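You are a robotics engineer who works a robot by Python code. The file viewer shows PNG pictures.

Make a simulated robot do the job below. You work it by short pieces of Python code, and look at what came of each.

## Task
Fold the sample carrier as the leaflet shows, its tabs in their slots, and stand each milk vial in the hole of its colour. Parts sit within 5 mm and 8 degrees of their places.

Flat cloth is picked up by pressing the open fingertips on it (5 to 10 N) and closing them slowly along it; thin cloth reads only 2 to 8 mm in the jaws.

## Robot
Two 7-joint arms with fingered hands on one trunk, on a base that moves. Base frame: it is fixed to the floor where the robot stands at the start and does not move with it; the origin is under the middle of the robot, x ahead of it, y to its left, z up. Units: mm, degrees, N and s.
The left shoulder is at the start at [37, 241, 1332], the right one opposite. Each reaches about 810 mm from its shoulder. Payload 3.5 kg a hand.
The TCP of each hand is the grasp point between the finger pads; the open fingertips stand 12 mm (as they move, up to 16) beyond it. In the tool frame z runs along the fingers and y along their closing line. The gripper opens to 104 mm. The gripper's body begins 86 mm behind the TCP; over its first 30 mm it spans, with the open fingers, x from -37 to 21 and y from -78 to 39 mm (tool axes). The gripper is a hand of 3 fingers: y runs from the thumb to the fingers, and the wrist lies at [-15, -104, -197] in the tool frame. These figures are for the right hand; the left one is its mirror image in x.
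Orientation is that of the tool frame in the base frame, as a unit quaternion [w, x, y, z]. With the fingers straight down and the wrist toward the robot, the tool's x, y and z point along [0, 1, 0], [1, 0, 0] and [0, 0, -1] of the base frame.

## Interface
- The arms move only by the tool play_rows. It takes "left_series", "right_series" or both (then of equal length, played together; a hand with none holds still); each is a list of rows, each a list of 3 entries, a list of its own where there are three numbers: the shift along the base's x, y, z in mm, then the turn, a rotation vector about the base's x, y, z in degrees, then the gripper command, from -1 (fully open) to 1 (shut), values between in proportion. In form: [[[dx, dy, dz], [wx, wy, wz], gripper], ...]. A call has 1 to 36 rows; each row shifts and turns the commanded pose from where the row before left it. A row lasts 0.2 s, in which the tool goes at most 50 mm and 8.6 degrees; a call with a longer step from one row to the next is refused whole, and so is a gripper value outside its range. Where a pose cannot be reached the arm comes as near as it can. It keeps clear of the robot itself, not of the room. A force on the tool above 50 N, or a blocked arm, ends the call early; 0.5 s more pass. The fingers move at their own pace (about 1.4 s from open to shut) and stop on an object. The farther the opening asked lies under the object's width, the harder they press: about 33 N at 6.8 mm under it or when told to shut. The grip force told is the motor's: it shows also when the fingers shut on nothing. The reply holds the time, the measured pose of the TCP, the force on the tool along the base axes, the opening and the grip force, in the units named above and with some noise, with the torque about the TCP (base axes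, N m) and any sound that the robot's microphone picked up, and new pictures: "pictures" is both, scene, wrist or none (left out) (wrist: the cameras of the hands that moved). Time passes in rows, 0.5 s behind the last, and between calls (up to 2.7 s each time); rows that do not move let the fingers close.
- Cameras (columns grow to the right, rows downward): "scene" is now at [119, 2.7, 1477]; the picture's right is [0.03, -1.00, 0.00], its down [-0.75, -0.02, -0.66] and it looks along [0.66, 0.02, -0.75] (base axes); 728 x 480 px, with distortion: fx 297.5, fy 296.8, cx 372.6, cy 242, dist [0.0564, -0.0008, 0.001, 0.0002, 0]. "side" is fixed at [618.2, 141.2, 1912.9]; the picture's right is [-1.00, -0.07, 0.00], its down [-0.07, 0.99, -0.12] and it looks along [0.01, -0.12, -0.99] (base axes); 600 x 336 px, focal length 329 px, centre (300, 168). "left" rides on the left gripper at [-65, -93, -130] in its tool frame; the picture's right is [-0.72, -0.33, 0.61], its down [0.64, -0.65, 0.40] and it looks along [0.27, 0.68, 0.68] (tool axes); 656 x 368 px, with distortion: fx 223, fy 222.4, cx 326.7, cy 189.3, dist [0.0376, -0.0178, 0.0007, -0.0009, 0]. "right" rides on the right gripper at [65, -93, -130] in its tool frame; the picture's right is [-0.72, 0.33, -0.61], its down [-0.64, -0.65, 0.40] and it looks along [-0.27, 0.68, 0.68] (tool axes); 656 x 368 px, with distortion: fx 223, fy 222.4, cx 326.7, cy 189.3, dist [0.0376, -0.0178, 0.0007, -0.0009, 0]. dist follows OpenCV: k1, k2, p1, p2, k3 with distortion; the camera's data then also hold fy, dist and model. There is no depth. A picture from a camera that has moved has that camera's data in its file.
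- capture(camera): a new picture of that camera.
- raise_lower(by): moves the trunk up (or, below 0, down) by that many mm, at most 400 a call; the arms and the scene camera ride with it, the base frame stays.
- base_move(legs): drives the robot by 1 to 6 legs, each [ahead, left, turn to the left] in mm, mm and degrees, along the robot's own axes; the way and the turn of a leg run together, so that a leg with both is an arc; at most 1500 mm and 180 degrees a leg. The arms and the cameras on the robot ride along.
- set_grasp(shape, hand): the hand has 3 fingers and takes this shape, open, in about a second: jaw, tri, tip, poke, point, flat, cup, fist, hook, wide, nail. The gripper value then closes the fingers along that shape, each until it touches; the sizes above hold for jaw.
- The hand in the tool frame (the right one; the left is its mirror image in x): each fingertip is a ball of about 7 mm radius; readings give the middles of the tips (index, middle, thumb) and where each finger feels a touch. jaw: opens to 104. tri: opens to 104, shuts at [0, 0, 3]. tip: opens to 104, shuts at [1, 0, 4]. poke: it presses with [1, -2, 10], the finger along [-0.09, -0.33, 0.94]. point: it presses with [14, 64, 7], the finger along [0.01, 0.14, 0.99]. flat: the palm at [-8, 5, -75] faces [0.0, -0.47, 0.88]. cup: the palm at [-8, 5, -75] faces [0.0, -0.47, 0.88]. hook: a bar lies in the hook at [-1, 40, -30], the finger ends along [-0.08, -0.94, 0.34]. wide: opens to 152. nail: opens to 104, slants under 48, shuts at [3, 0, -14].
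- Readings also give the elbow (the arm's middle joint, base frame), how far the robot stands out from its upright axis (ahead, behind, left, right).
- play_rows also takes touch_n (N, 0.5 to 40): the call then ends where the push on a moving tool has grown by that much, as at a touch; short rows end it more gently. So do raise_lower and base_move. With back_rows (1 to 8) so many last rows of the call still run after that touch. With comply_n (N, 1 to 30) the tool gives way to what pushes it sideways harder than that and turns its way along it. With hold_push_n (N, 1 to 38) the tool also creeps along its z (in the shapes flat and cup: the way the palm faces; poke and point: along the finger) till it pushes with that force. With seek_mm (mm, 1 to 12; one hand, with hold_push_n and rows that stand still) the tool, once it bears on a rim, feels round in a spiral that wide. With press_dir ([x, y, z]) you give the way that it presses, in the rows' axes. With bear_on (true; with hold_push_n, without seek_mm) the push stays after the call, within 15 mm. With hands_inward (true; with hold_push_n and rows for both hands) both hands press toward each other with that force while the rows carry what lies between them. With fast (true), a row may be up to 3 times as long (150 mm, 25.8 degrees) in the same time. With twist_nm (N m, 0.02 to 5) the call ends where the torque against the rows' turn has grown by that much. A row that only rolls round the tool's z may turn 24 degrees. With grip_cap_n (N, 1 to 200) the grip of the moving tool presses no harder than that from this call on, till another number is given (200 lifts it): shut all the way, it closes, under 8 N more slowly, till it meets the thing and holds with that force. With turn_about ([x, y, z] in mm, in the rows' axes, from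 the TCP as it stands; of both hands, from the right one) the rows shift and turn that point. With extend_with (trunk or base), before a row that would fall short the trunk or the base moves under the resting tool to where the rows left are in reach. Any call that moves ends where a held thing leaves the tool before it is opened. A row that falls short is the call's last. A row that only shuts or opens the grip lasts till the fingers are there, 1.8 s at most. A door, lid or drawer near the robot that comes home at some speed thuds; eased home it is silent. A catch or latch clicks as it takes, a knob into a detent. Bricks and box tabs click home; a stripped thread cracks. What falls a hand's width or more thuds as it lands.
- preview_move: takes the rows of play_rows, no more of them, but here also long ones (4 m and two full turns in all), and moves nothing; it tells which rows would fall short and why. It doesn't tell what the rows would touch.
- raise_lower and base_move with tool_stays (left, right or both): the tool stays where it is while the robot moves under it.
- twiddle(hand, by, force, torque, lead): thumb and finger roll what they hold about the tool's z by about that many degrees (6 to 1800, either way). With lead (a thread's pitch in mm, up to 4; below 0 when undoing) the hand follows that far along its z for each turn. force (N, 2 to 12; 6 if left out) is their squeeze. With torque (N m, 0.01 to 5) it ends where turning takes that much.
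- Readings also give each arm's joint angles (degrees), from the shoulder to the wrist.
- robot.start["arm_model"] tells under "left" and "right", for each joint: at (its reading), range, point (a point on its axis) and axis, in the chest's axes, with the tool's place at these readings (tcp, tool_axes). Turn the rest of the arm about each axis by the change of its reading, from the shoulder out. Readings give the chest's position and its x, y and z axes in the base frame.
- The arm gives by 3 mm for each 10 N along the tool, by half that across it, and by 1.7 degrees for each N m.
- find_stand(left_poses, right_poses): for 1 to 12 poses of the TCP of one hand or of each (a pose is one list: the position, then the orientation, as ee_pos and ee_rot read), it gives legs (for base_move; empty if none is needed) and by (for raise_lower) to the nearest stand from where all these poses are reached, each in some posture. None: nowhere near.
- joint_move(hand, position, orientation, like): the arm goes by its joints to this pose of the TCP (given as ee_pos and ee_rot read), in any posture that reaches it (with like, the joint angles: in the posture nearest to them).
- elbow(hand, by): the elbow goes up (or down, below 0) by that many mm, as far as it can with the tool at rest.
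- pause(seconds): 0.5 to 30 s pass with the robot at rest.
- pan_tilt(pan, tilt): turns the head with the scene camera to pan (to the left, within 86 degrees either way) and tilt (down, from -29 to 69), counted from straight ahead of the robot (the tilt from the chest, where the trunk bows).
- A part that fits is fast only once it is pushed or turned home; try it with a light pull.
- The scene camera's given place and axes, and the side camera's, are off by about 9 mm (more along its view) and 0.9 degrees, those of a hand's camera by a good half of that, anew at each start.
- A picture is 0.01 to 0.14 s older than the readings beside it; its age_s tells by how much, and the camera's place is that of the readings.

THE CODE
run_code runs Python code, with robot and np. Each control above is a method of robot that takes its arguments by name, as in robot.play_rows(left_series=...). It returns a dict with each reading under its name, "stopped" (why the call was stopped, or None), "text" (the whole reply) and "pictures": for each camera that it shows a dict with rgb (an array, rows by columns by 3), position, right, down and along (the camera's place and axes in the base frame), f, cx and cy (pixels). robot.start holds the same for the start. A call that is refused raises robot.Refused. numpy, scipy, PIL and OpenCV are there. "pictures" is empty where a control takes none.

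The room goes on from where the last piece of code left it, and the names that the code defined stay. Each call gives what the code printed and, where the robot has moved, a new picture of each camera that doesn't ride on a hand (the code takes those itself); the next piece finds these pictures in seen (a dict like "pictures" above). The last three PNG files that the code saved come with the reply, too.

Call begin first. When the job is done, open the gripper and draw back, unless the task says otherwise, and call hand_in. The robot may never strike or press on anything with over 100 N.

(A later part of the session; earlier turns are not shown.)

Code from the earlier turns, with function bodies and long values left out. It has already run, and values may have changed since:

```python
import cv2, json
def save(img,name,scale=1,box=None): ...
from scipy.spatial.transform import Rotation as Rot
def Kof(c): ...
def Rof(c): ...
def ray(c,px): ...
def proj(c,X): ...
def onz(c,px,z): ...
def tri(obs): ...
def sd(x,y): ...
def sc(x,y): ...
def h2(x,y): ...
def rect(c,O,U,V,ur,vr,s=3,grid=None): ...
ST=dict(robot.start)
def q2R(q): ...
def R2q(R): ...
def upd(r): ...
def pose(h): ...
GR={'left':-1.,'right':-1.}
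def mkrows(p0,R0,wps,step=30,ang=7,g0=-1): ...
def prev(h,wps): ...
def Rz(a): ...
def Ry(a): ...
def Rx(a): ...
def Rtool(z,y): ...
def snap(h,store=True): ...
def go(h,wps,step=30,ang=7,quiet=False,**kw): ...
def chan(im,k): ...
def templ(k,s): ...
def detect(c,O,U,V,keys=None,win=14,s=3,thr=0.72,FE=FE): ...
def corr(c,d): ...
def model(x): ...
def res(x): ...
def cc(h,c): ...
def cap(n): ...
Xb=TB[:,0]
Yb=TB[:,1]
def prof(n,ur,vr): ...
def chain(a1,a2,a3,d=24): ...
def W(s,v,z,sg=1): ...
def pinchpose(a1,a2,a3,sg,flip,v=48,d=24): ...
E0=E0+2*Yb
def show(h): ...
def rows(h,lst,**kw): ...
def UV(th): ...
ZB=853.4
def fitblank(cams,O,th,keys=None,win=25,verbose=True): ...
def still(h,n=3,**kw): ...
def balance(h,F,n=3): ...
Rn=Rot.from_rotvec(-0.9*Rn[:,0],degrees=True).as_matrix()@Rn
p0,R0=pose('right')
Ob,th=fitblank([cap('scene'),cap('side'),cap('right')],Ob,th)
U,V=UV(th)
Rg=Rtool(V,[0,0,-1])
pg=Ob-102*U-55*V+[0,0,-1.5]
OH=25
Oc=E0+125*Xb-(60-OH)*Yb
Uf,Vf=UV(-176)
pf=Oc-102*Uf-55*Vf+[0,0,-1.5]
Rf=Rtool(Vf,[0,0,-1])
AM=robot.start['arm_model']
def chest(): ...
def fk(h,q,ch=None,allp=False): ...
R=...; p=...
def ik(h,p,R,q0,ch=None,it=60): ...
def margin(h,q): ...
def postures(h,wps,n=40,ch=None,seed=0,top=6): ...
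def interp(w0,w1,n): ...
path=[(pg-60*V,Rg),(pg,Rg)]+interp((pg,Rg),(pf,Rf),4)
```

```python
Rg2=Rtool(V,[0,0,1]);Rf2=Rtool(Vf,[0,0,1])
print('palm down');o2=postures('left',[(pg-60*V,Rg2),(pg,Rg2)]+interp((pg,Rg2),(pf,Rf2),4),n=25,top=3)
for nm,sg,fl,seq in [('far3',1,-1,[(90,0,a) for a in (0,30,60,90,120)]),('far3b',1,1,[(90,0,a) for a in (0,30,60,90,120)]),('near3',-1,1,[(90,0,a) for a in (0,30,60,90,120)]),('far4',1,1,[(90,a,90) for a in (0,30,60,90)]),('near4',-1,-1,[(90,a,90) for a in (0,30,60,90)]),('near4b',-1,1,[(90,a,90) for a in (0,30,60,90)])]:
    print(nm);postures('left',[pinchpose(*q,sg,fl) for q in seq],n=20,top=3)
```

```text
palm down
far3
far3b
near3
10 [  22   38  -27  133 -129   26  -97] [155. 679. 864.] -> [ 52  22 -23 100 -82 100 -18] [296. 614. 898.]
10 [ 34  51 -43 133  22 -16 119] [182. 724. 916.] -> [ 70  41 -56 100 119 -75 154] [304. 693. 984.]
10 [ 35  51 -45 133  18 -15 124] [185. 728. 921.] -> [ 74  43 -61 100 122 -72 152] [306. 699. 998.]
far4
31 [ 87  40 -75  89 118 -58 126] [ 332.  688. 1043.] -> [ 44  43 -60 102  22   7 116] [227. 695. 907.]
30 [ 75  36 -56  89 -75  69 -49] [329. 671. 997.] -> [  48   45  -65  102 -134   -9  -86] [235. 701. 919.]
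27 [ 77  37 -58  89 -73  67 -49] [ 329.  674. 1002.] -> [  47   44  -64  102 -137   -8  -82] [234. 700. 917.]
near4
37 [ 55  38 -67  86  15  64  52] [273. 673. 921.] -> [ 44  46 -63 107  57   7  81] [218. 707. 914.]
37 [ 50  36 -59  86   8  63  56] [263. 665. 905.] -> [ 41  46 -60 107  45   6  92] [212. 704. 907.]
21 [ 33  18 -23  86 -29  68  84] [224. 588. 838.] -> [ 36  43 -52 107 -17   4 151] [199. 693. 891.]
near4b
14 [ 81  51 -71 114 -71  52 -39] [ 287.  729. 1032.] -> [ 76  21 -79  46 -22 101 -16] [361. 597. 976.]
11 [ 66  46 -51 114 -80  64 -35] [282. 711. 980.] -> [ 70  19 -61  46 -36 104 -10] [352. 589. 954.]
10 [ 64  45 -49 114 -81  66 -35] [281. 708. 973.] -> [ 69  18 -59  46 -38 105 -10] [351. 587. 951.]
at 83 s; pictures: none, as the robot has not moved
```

```python
YO=-10
Rg=Rz(YO)@Rtool(V,[0,0,-1]);Rf=Rz(YO)@Rtool(Vf,[0,0,-1])
pre=pg-45*Rg[:,2]+[0,25,0]
path=[(pre,Rg),(pg,Rg)]+interp((pg,Rg),(pf,Rf),4)
o=postures('left',path,n=25,top=4)
pre0=pre+[20,90,40]
q,e=ik('left',pre0,Rg,[100,36,-120,130,1,-50,-75]);print(q,e)
r=upd(robot.joint_move(hand='left',position=list(pre0),orientation=R2q(Rg),like=list(q)));show('left')
print(prev('left',path))
```

```text
11 [  41   51  -52  130 -151   52   31] [203. 725. 927.] -> [ 79  18 -65  42 -64  79 -88] [374. 586. 996.]
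9 [  18   25  -19  130 -148   70   -3] [147. 618. 827.] -> [ 72  12 -36  42 -90  89 -86] [368. 563. 968.]
7 [ 13 -12   2 130  24 -89 142] [135. 441. 806.] -> [  68    1   -4   42   57 -101   90] [366. 521. 952.]
4 [  13    3   -6  130 -151   82  -24] [132. 514. 800.] -> [  69    6  -17   42 -109   96  -87] [366. 539. 956.]
[ 128.64   63.14 -144.48  126.7    13.05  -18.58 -100.56] 0.009429915522290855
left t 86.3 p [553.2 486.4 892.6] F [-0.7  0.3  0.2] T [-0.01, -0.02, -0.01] w 103.7 gf 0.0 J [ 128   63 -144  126   13  -18 -101] elb [ 231  768 1147] stop None
every row is in reach
left fingertips at the last pose, as now bent (base frame): [[646.0, 332.0, 793.0], [629.0, 332.0, 792.0], [640.0, 333.0, 910.0]]
at 86 s; pictures: scene, side
```

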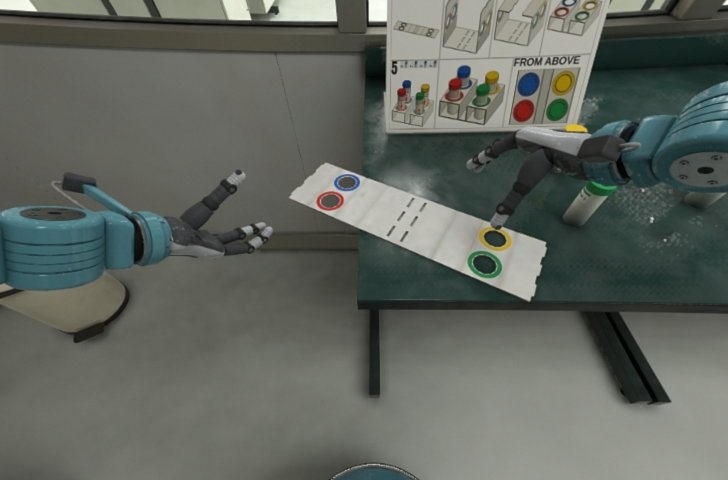

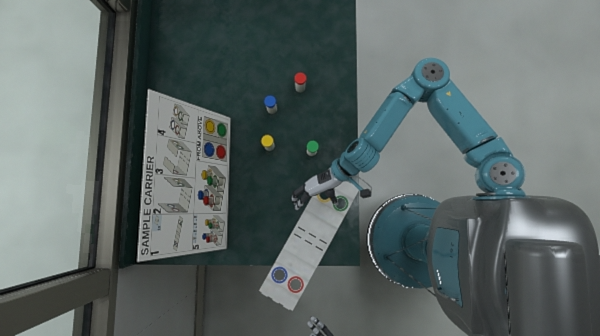

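```python
def gw(w): return float(np.clip(1-2*w/104,-1,1))
def meas(h,n=3):
    ps=[];qs=[];F=[];T=[]
    for i in range(n):
        upd(robot.pause(seconds=0.5));p,R=pose(h);ps.append(p);qs.append(R);F.append(ST[h+'_force']);T.append(ST[h+'_wrist_torque'])
    p=np.mean(ps,0);R=Rot.from_matrix(qs).mean().as_matrix()
    ST[h+'_ee_pos']=p;ST[h+'_ee_rot']=R2q(R);ST[h+'_force']=np.mean(F,0);ST[h+'_wrist_torque']=np.mean(T,0).round(3).tolist()
    return p,R,np.array(ps)
def settle(h,p,R,tol=0.7,n=2):
    for i in range(n):
        pm,Rm,ps=meas(h,2)
        if np.linalg.norm(pm-p)<tol and Rot.from_matrix(R@Rm.T).magnitude()<0.008: break
        go(h,[(p,R)],quiet=True)
    pm,Rm,ps=meas(h,2);print('settled err',(pm-p).round(1),Rot.from_matrix(Rm@R.T).as_rotvec(degrees=True).round(1))
_go=go
def go(h,wps,step=30,ang=7,quiet=False,**kw):
    p0,R0=pose(h)
    rws=mkrows(p0,R0,wps,step,ang,GR[h])
    r=None
    for i in range(0,len(rws),36):
        r=upd(robot.play_rows(**{h+'_series':rws[i:i+36]},**kw))
        GR[h]=rws[i:i+36][-1][2]
        extra=[l for l in r['text'].split('\n') if not any(l.startswith(k) for k in ('t:','left_','right_','trunk travel','robot x','stands out','chest ','head pan','left joints allow','right joints allow'))]
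        if extra: print('   >>',extra)
        if r['stopped'] or any(('short' in l or 'out of reach' in l) for l in extra): break
    if not quiet: show(h)
    return r
go('left',[(pre,Rg,gw(30))],step=15)
still('left',3)
print(meas('left',4)[2])
go('left',[(pg,Rg)],step=8,touch_n=3)
settle('left',pg,Rg)
print(ST['left_fingertips'])
c=cap('left');save(c['rgb'],'a.png',2)
```

```text
left t 88.2 p [533.5 393.8 851.3] F [-1.  -0.9 -0.1] T [-0.02, 0.01, -0.02] w 27.2 gf 0.0 J [ 101   53 -122  130    6  -40  -96] elb [ 290  736 1077] stop None
left t 88.9 p [533.7 394.2 851.4] F [0.7 0.3 0.1] T [-0.05, 0.0, 0.05] w 28.6 gf 0.0 J [ 101   53 -122  130    6  -40  -96] elb [ 289  736 1076] stop None
[[533.7 394.2 851.4]
 [533.7 394.2 851.3]
 [533.7 394.2 851.3]
 [533.7 394.2 851.4]]
left t 93.8 p [568.5 342.1 851.9] F [ 0.8 -0.2  0. ] T [-0.03, -0.02, 0.02] w 28.6 gf 0.0 J [ 101   41 -118  122   12  -42  -95] elb [ 338  690 1079] stop None
settled err [ 0.9  0.9 -0.8] [-0.4  0.1  0.3]
[[-6.4, 21.8, 4.4], [10.8, 22.3, 3.3], [0.6, -23.2, 2.9]]
at 98 s; pictures: scene, side, a.png
```

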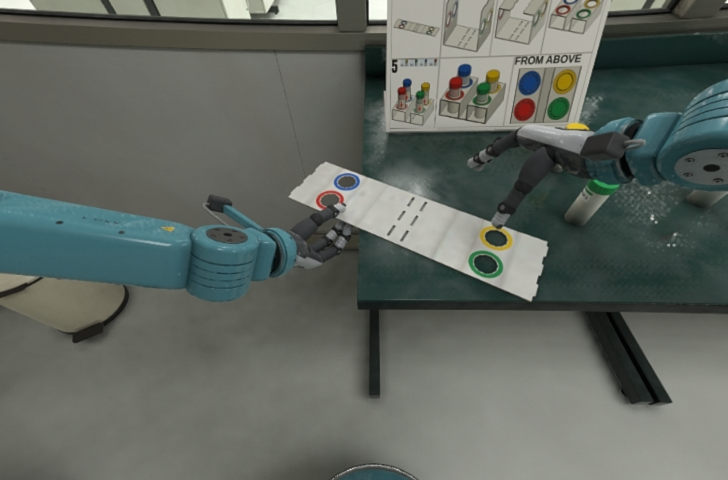

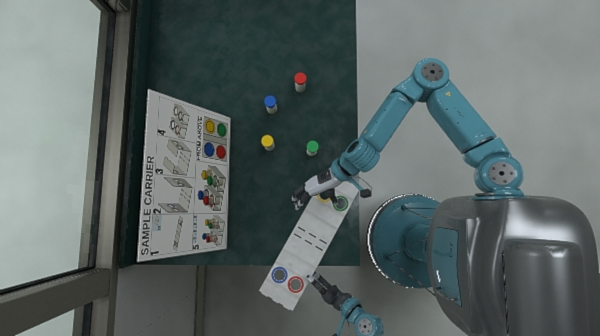

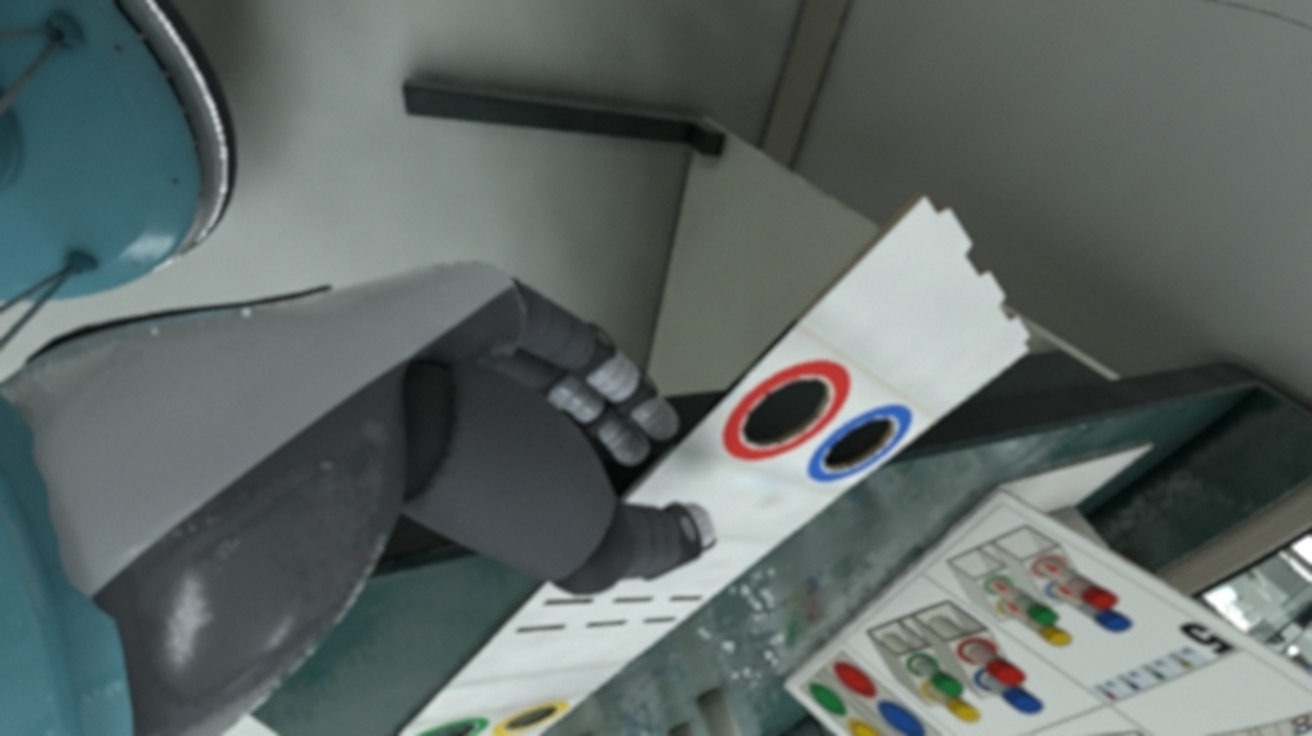

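```python
r=rows('left',[[[0,0,0],[0,0,0],1]]*3,grip_cap_n=12)
print(ST['left_fingertips'],ST.get('left_touch'))
Ob,th=fitblank([cap('scene'),cap('side')],Ob,th)
def moveblank(h,Ob,th,O1,th1,step=6,ang=2.5,**kw):
    p,R=pose(h);n=max(1,int(max(abs(th1-th)/ang,np.linalg.norm(O1-Ob)/step)+0.99));w=[]
    for t in np.linspace(0,1,n+1)[1:]:
        Q=Rz((th1-th)*t);w.append((Ob+(O1-Ob)*t+Q@(p-Ob),Q@R))
    return w
def edge_clear(w):
    return [round(float(min((p+R@np.array(k)-E0)@Yb for k in([-6,7,4],[11,7,4]))-7),1) for p,R in w]
w=moveblank('left',Ob,th,Oc,-176);print(edge_clear(w))
n=len(w)//3
go('left',w[:n],step=30)
Ob2,th2=fitblank([cap('scene'),cap('side')],Ob+(Oc-Ob)*n/len(w),th+(-176-th)*n/len(w));print(Ob+(Oc-Ob)*n/len(w),th+(-176-th)*n/len(w))
```

```text
left t 99.7 p [570.8 345.5 851.2] F [0.  0.1 0.3] T [-0.04, 0.02, 0.05] w 0.3 gf 12.7 J [ 100   41 -118  122   11  -42  -94] elb [ 336  690 1074] stop None
[[-5.7, 2.1, 3.8], [10.5, 5.2, 2.6], [-0.4, -10.0, 2.7]] [[-5.7, -2.1, 4.1], [10.5, -1.1, 2.4], [-0.3, -4.2, 2.7]]
blank [576.43 228.43 853.4 ] -115.52 n 12 rms 1.42
[17.8, 19.5, 21.0, 22.3, 23.5, 24.4, 25.2, 25.8, 26.2, 26.4, 26.4, 26.3, 26.0, 25.6, 25.0, 24.2, 23.3, 22.3, 21.1, 19.8, 18.3, 16.1, 13.7, 11.2, 8.6]
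left t 101.7 p [599.1 356.  852.6] F [0.6 0.3 0.3] T [-0.01, 0.02, 0.04] w 0.3 gf 11.9 J [ 111   40 -130  106   16   -5 -106] elb [ 337  692 1115] stop None
blank [568.55 242.28 853.4 ] -133.72 n 13 rms 1.36
[565.57 243.11 853.4 ] -134.87131472206522
at 102 s; pictures: scene, side
```

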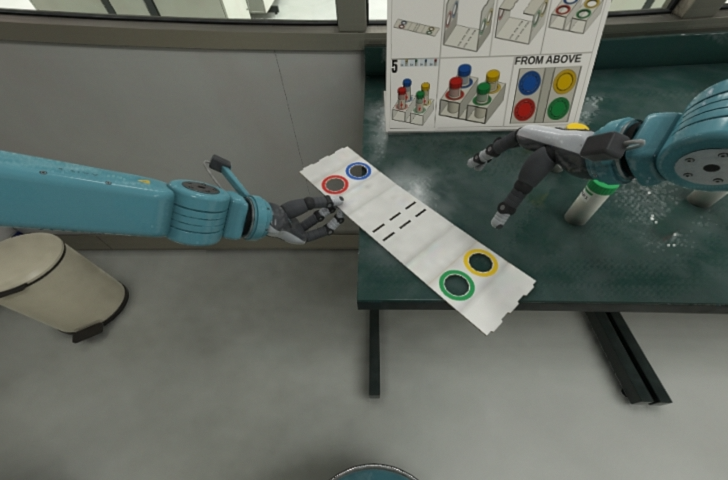

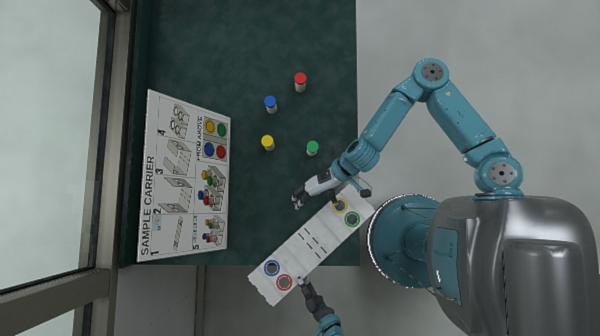

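```python
Ob,th=Ob2,th2
w=moveblank('left',Ob,th,Oc,-175);print(edge_clear(w))
go('left',w,step=30)
Ob,th=fitblank([cap('scene'),cap('side')],Oc,-175);print(Oc)
print(ST['left_fingertips'],ST.get('left_touch'))
c=cap('left');save(c['rgb'],'a.png',2)
```

```text
[26.9, 27.3, 27.5, 27.6, 27.4, 27.1, 26.7, 26.1, 25.3, 24.4, 23.3, 22.1, 20.8, 18.6, 16.3, 13.9, 11.3]
left t 105.4 p [639.3 339.7 852.2] F [-0.7 -0.5 -0.3] T [0.05, 0.04, -0.01] w 0.3 gf 11.6 J [ 100   18 -125   44   -5   66 -105] elb [ 395  588 1069] stop None
blank [541.76 274.87 853.4 ] -175.08 n 12 rms 0.41
[542.5 274.3 853.4]
[[-5.7, 2.1, 3.8], [10.5, 5.2, 2.6], [-0.4, -8.6, 3.1]] [[-4.5, -2.0, 3.6], [10.9, -1.3, 2.8], [0.0, -3.7, 2.5]]
at 105 s; pictures: scene, side, a.png
```

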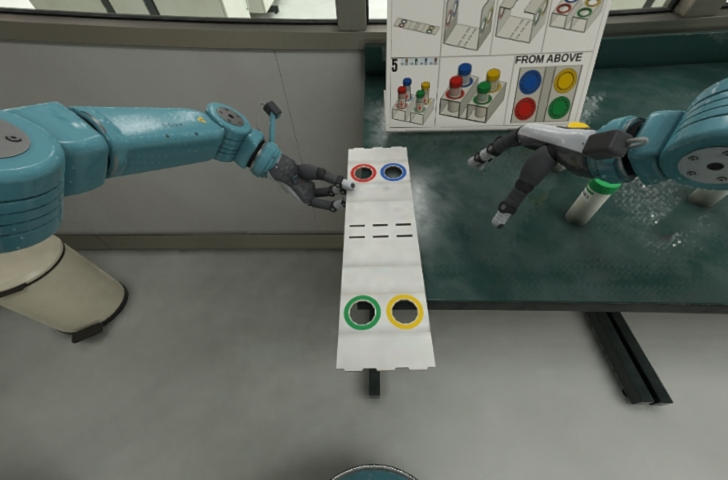

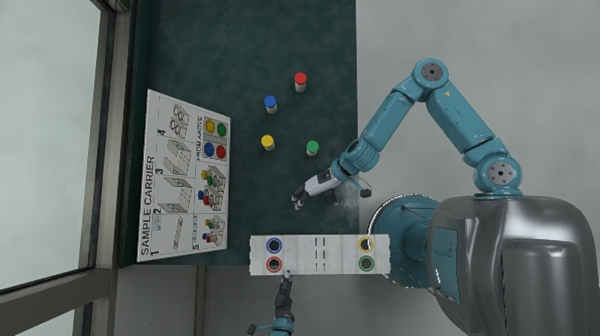

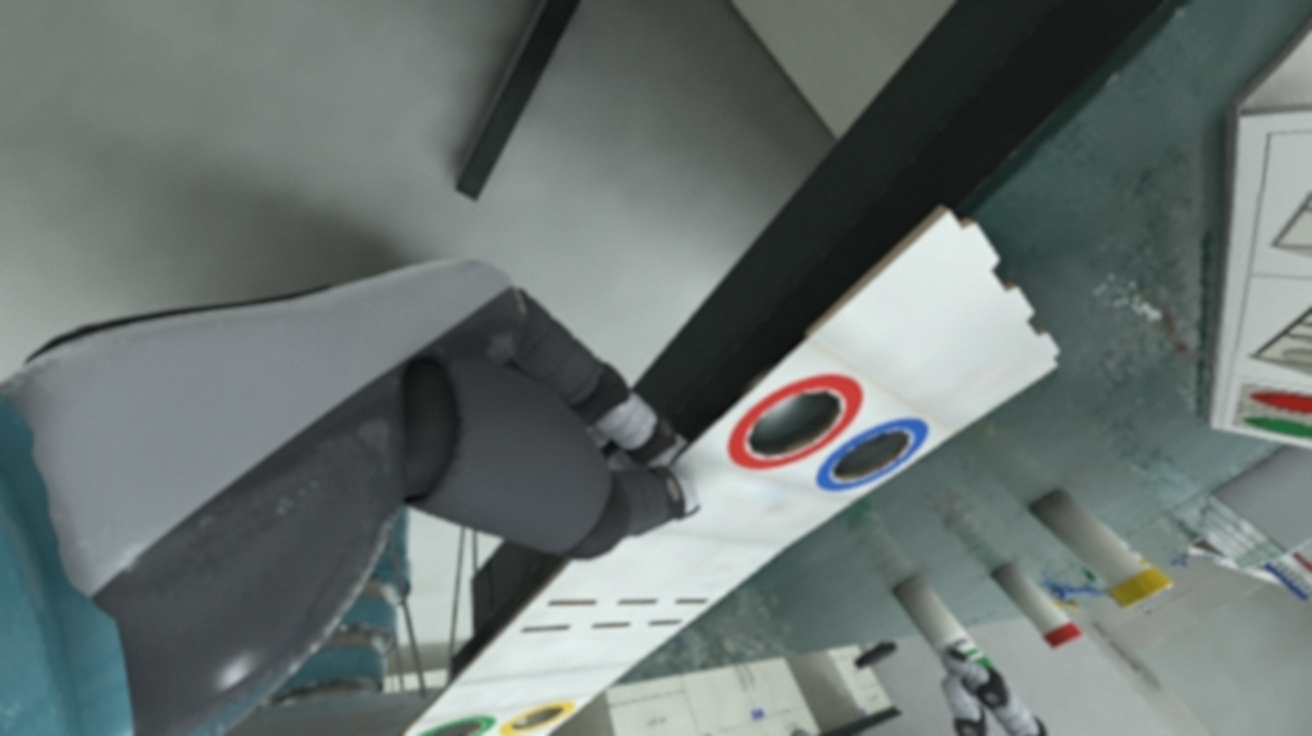

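```python
r=upd(robot.set_grasp(shape='poke',hand='right'));GR['right']=-1
print(ST['right_fingertips'])
def frame(Ob,th):
    U,V=UV(th);return -U,-V   # ex: toward the far (red/blue) wing; ey: left
ex,ey=frame(Ob,th);ez=np.array([0,0,1.])
def Wp(s,v,z): return Ob+s*ex+v*ey+z*ez
def holdpose(s,v,z,pitch=35,yaw=0):
    a=np.radians(pitch);R=Rz(yaw)@Rtool(np.cos(a)*ey-np.sin(a)*ez,ex)
    ctr=np.array([1.6,0.3,3.4])
    return Wp(s,v,z+7)-R@ctr,R
ph,Rh=holdpose(0,-28,25)
print(prev('right',[(ph+[0,-30,20],Rh),(ph,Rh),(ph-[0,0,25],Rh)]))
go('right',[(ph+[0,-30,20],Rh),(ph,Rh)],step=15,ang=5)
print(ST['right_fingertips'])
save(cap('right')['rgb'],'a.png',2)
save(cap('scene')['rgb'],'b.png',4,(300,100,620,300))
```

```text
[[1.5, 4.1, 3.9], [-9.3, -4.1, -44.1], [11.1, 0.0, -36.9]]
every row is in reach
right fingertips at the last pose, as now bent (base frame): [[547.0, 249.0, 859.0], [543.0, 202.0, 878.0], [546.0, 220.0, 890.0]]
right t 109.5 p [544.2 244.7 884.5] F [ 0.2  0.1 -0.4] T [0.03, 0.04, -0.02] w 0.2 gf 0.0 J [ 64  49 -66 120  42 -36  94] elb [ 325 -180  974] stop None
[[2.2, -1.0, 3.5], [-9.4, -3.4, -46.3], [6.6, -3.7, -40.9]]
at 110 s; pictures: scene, side, a.png, b.png
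```

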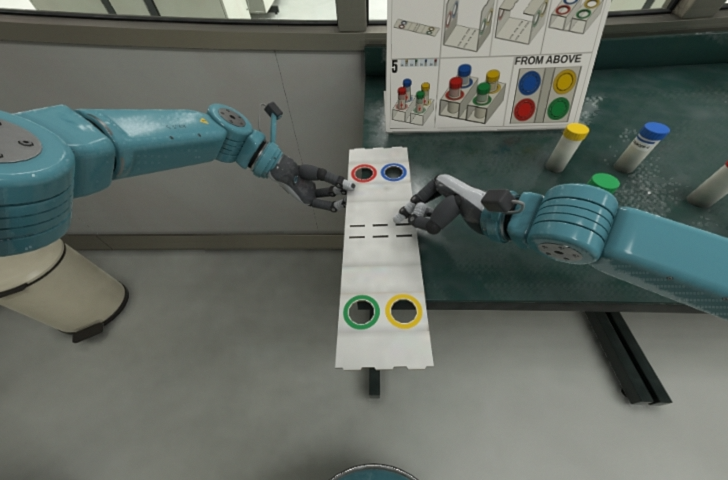

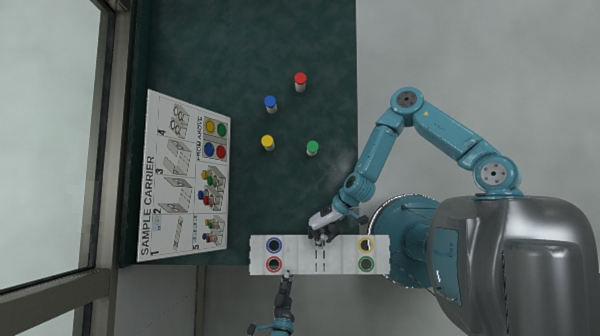

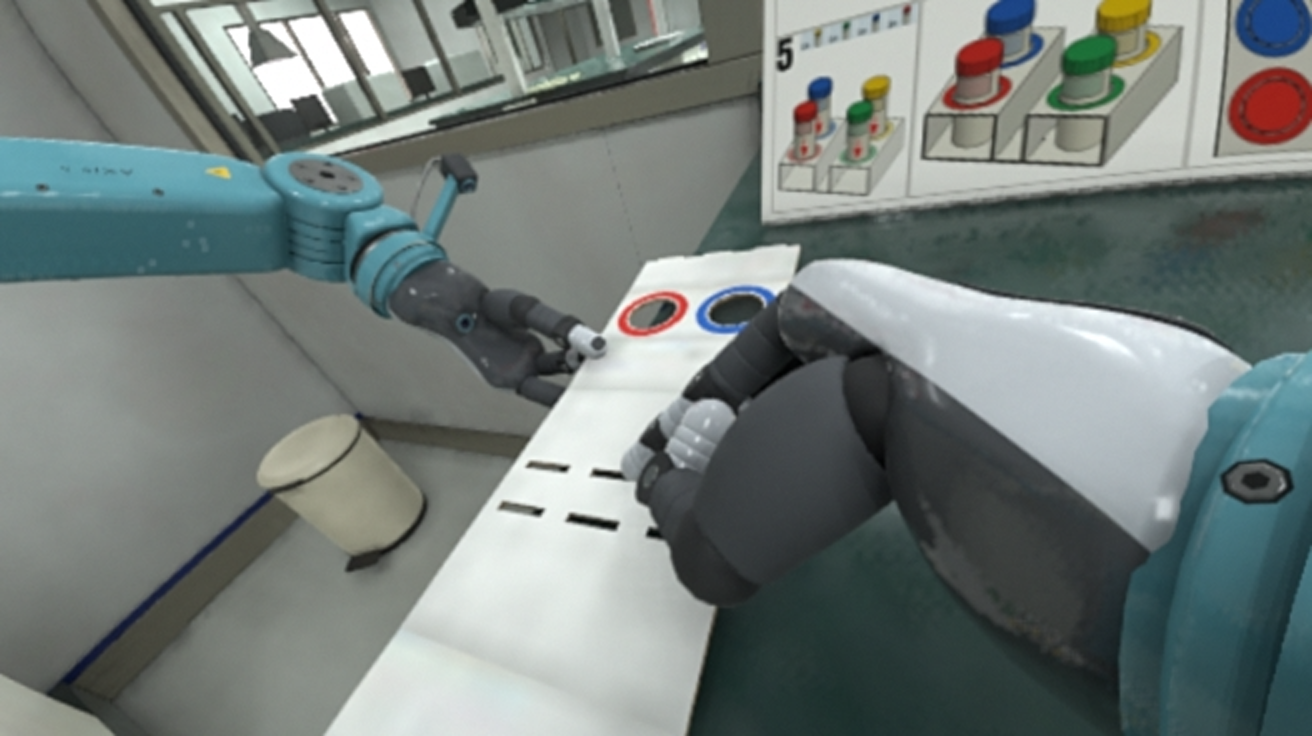

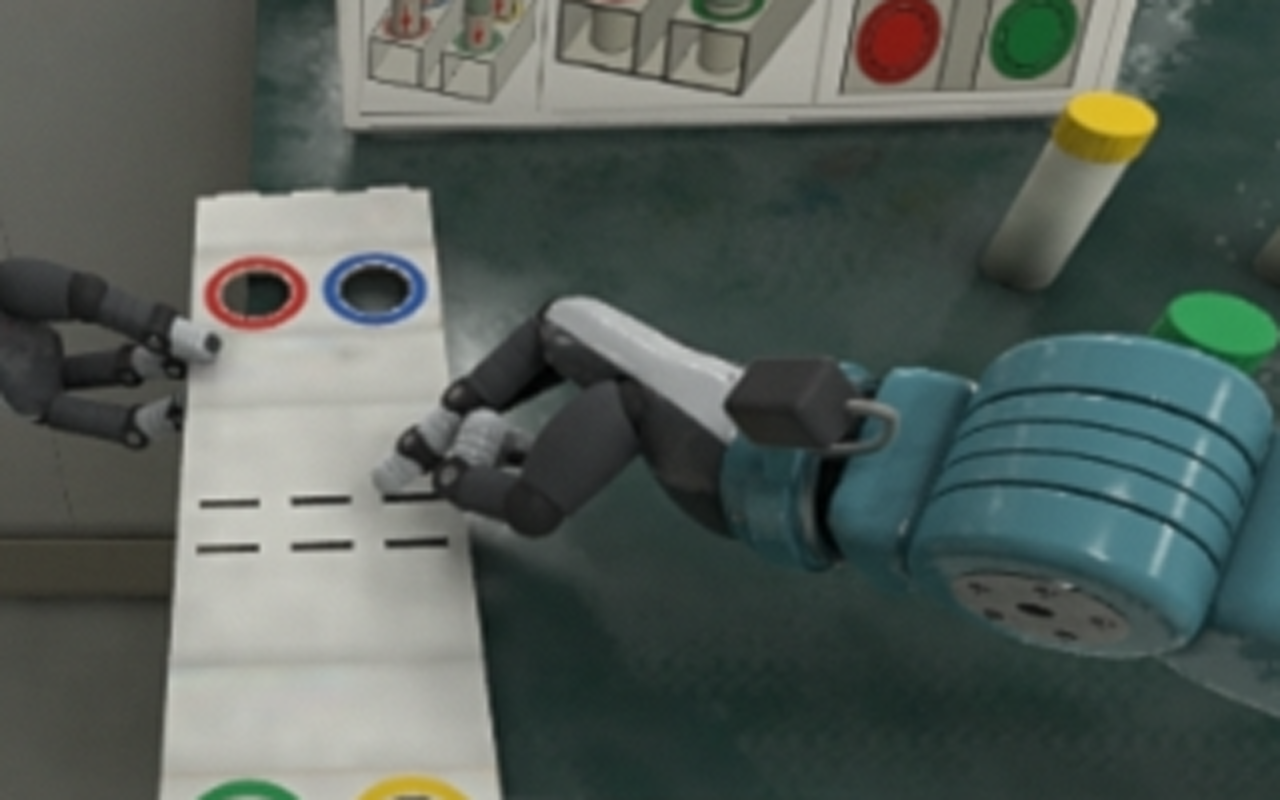

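```python
def press(h,F=10,n=6):
    return rows(h,[[[0,0,0],[0,0,0],GR[h]]]*n,hold_push_n=F,press_dir=[0,0,-1],bear_on=True)
ph,Rh=holdpose(0,-28,4);go('right',[(ph,Rh)],step=10)
ph,Rh=holdpose(0,-28,-4);go('right',[(ph,Rh)],step=2,touch_n=3)
press('right',10)
print(ST.get('right_touch'),ST['right_fingertips'])
rows('left',[[[0,0,0],[0,0,0],gw(12)]]*3);print(ST['left_fingertips'])
def arc(h,ctr,axis,deg,st=5,p=None,R=None):
    if p is None: p,R=pose(h)
    n=max(1,int(abs(deg)/st+.99));w=[]
    for t in np.linspace(0,deg,n+1)[1:]:
        Q=Rot.from_rotvec(np.array(axis)*t,degrees=True).as_matrix();w.append((ctr+Q@(p-ctr),Q@R))
    return w
H1=Wp(70,0,-1.5)
pA,RA=pose('left')
w=arc('left',H1,-ey,120,20);print(prev('left',w))
go('left',arc('left',H1,-ey,40,4));meas('left');show('left');show('right')
save(cap('right')['rgb'],'a.png',2);save(cap('left')['rgb'],'b.png',2)
```

```text
right t 110.3 p [543.1 243.2 867. ] F [ 0.  -0.3 -0.2] T [-0.01, -0.02, -0.01] w 0.2 gf 0.1 J [ 61  49 -66 118  40 -34  93] elb [ 318 -179  961] stop None
   >> ["stopped in row 5 (right hand): the force on the tool changed by as much as was asked; the commanded pose now lies on the row's line, as far along as the tool got"]
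right t 111.9 p [544.5 241.9 862. ] F [-0.1  0.3  0.9] T [0.02, -0.02, -0.01] w 0.2 gf 0.1 J [ 60  49 -66 118  38 -34  93] elb [ 317 -180  960] stop stopped in row 5 (right hand): the force on the tool changed by as much as was asked; the commanded pose now lies on the row's line, as far along as the tool got
right t 113.4 p [544.6 242.4 861.9] F [ 1.2 -0.4 10.4] T [0.08, 0.01, 0.03] w 0.2 gf 0.1 J [ 59  49 -66 118  37 -33  93] elb [ 317 -179  961] stop None
[[-2.8, 3.0, 9.0], None, None] [[1.9, -0.8, 3.2], [-9.4, -3.4, -46.3], [6.6, -3.7, -40.9]]
left t 115.0 p [639.  339.4 852.4] F [-0.3 -0.3  1.6] T [0.0, -0.02, 0.0] w 12.7 gf 0.1 J [ 100   17 -125   43   -5   67 -105] elb [ 395  583 1068] stop None
[[-5.4, 13.5, 3.6], [11.3, 13.4, 4.3], [0.1, -14.3, 3.0]]
left hand would fall short: row 6 (row 6: joint 7 at its end (1 is at the shoulder); short by 8.0 mm and 15.0 degrees; another posture of the arm reaches the last pose; with extend_with the robot looks for a place from which the rows are in reach)
left fingertips at the last pose, as now bent (base frame): [[600.0, 331.0, 890.0], [608.0, 335.0, 876.0], [580.0, 331.0, 872.0]]
left t 117.5 p [632.  337.9 872.6] F [ 1.6  0.2 -2.9] T [0.02, 0.03, 0.0] w 12.6 gf 0.0 J [ 104   35 -118   80  -19   24 -128] elb [ 356  666 1093] stop None
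left t 119.1 p [632.   338.   872.83] F [ 1.27  0.4  -2.1 ] T [-0.003, 0.007, 0.023] w 12.3 gf 0.1 J [ 104   35 -118   80  -19   24 -128] elb [ 356  666 1093] stop None
right t 119.1 p [544.1 241.9 861.6] F [-0.7 -0.7 10.3] T [0.04, -0.04, -0.04] w 0.2 gf 0.1 J [ 59  49 -66 118  38 -33  93] elb [ 317 -179  959] stop None
at 119 s; pictures: scene, side, a.png, b.png
```

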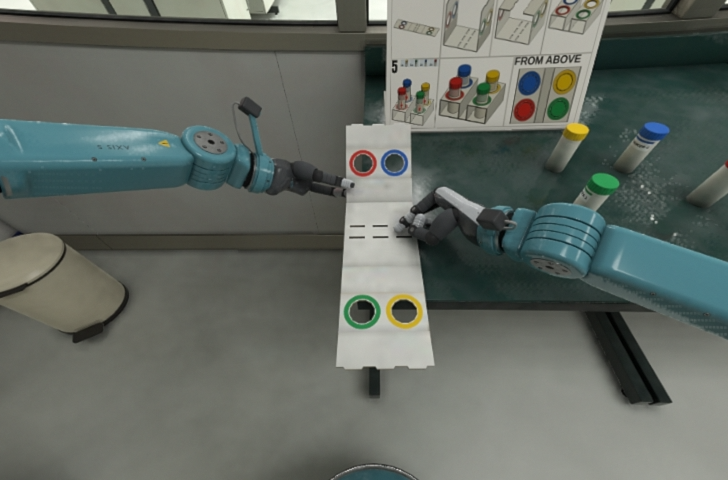

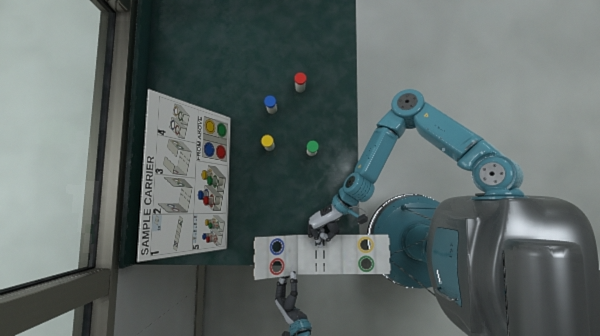

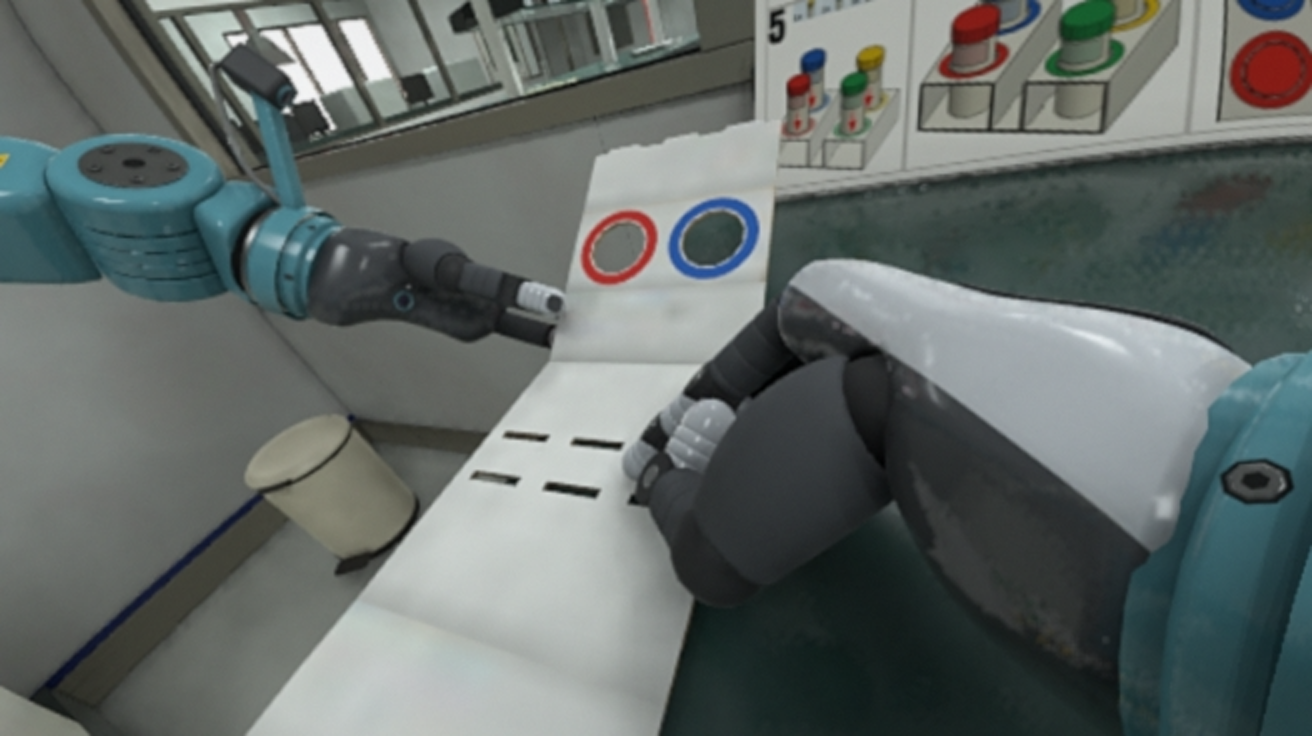

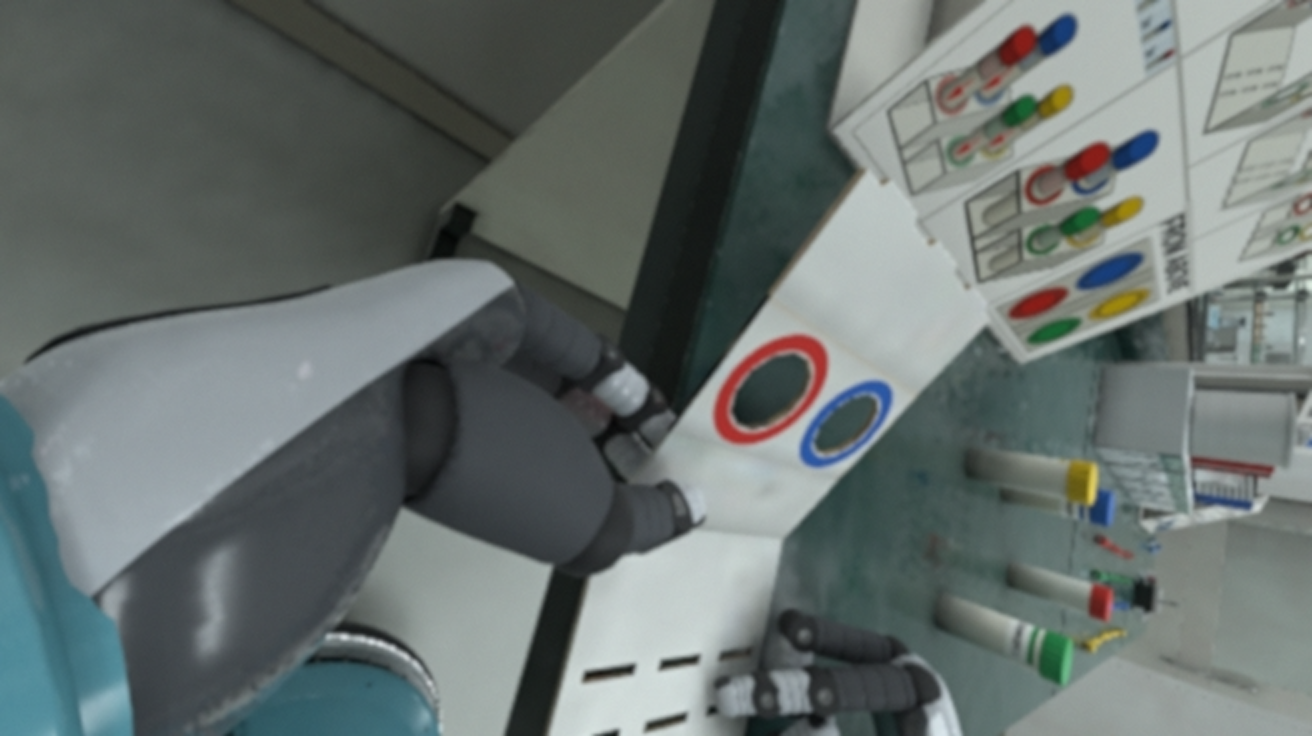

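```python
def section(c,v,sr=(-230,230),zr=(-20,170),s=3,model=None):
    im=rect(c,Wp(0,v,0),ex,ez,sr,zr,s,10 if s>=4 else 20).copy()
    f=lambda q:(int(round((q[0]-sr[0])*s)),int(round((zr[1]-q[1])*s)))
    if model is not None:
        for sg,a in model:
            p2,p3,_,p4=chain(*a)
            for q in ([70,0],p2,p3,p4): cv2.circle(im,f((sg*q[0],q[1]-1.5)),3,(255,0,255),1)
    return im
p,R=pose('left')
go('left',[(p-7*ey,R)],step=4)
go('left',arc('left',H1,-ey,60,4));meas('left');show('left');show('right');print(ST.get('left_touch'))
cr=cap('right');cl=cap('left')
save(cr['rgb'],'a.png',2);save(cl['rgb'],'b.png',2)
save(np.vstack([section(cr,60),section(cl,60)]),'c.png')
```

```text
left t 119.9 p [632.7 331.  873. ] F [ 1.2  1.  -1.6] T [-0.04, 0.03, 0.0] w 13.1 gf 0.1 J [ 104   34 -119   80  -16   23 -129] elb [ 359  662 1092] stop None
left t 123.3 p [601.3 329.2 885.1] F [ 1.9  0.  -0.1] T [-0.01, -0.01, -0.01] w 11.9 gf 0.0 J [  46   37  -51   96  -69    9 -167] elb [245 675 898] stop None
left t 124.8 p [601.   328.3  884.27] F [1.77 0.2  0.  ] T [0.0, 0.003, 0.037] w 13.0 gf 0.1 J [  46   37  -51   96  -69    9 -167] elb [249 673 898] stop None
right t 124.8 p [543.7 242.2 862.1] F [-0.5  0.5  9.6] T [0.06, 0.01, 0.0] w 0.2 gf 0.1 J [ 59  49 -66 118  38 -33  93] elb [ 316 -180  960] stop None
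[[-5.9, 7.2, 2.8], None, None]
at 125 s; pictures: scene, side, a.png, b.png, c.png
```

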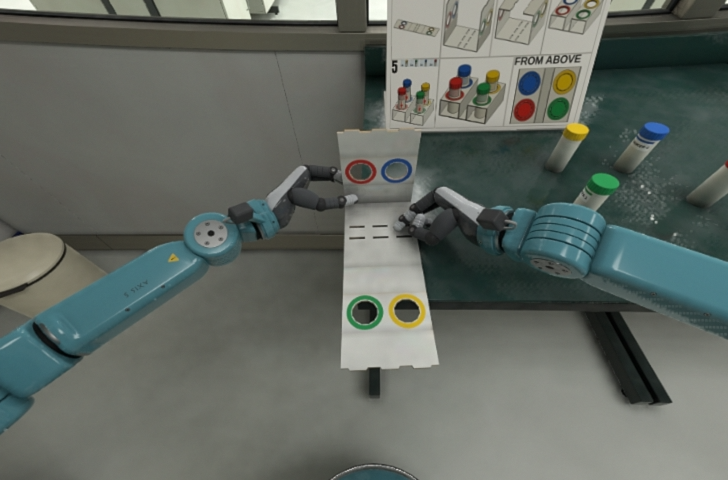

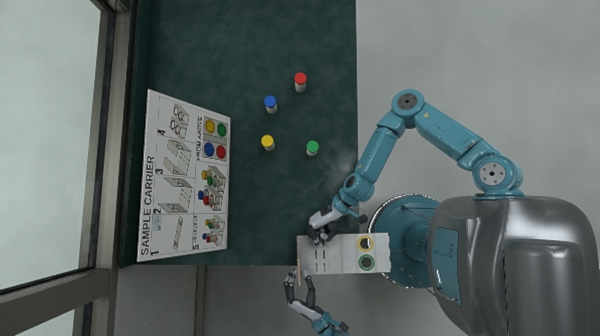

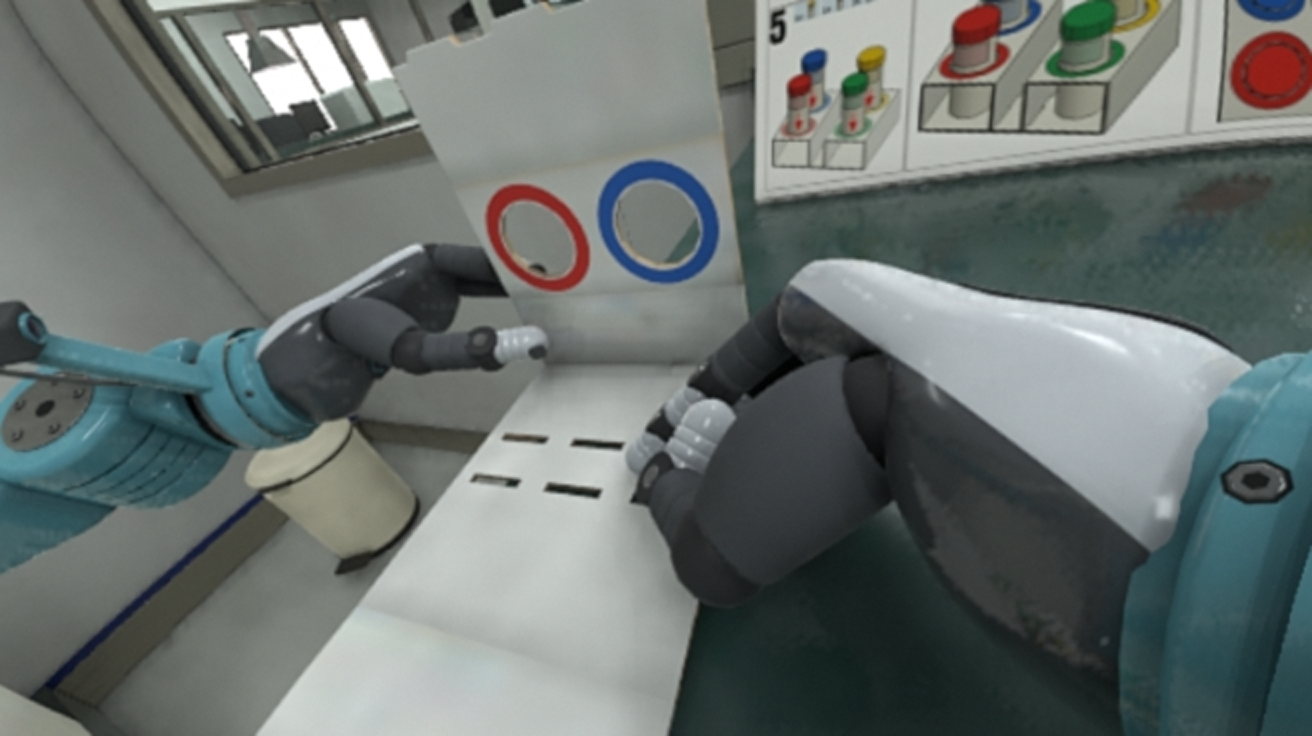

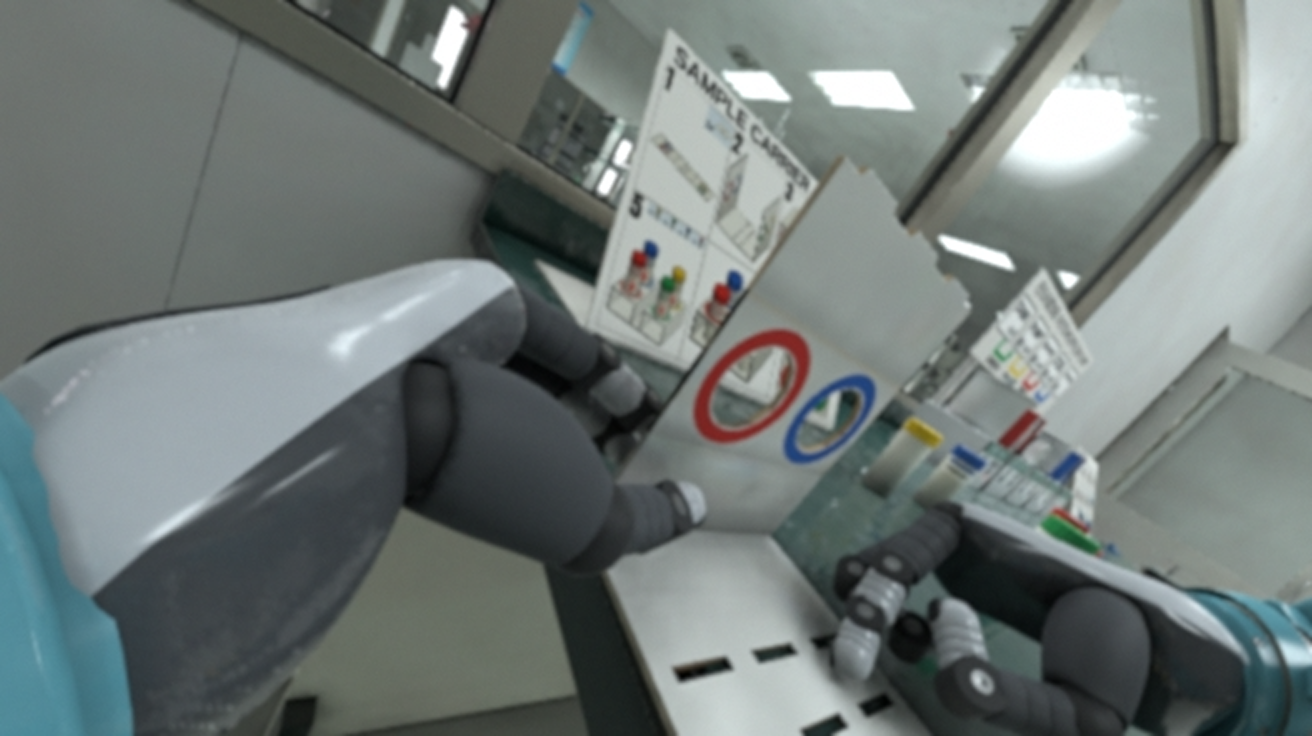

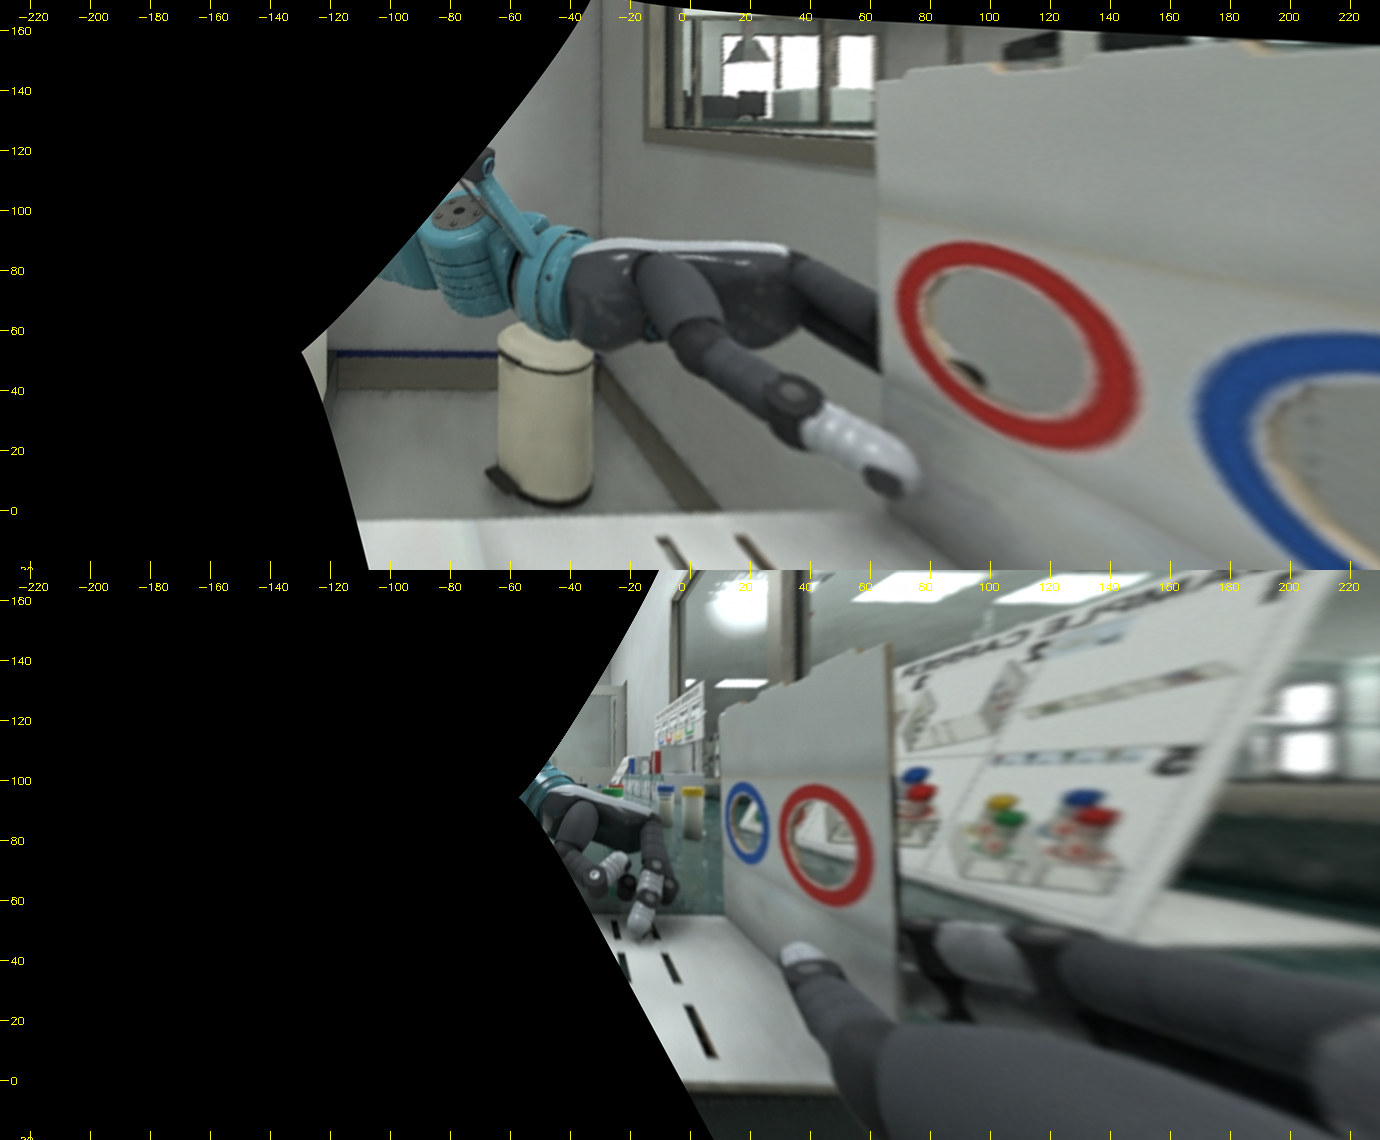

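```python
SL=['s0','s1','s2']
def refit(cams=None,keys=SL):
    global Ob,th,ex,ey
    Ob,th=fitblank(cams or [cap('scene'),cap('side')],Ob,th,keys=keys,win=10);ex,ey=frame(Ob,th)
refit(keys=SL+['g','y'])
H1=Wp(70,0,-1.5)
pB,RB=pose('left')
w=arc('left',H1,-ey,-25,4);w=[(p,R,gw(34)) for p,R in w]
go('left',w);meas('left');show('left');print(ST.get('left_touch'))
cr=cap('right');cl=cap('left')
save(np.hstack([section(cr,60,(0,170),s=4),section(cl,60,(0,170),s=4)]),'c.png')
```

```text
blank [541.62 274.8  853.4 ] -173.86 n 8 rms 0.29
left t 126.8 p [615.5 329.1 883.2] F [ 0.1 -0.4 -1.1] T [-0.01, 0.01, -0.01] w 34.9 gf 0.0 J [  83   44  -94   95  -56    1 -134] elb [ 311  701 1016] stop None
left t 128.3 p [615.47 329.   883.33] F [-0.33 -0.4  -0.27] T [0.007, -0.013, 0.0] w 34.9 gf 0.1 J [  83   44  -94   95  -56    1 -134] elb [ 312  702 1017] stop None
[[-5.9, 7.2, 2.8], None, None]
at 128 s; pictures: scene, side, c.png
```

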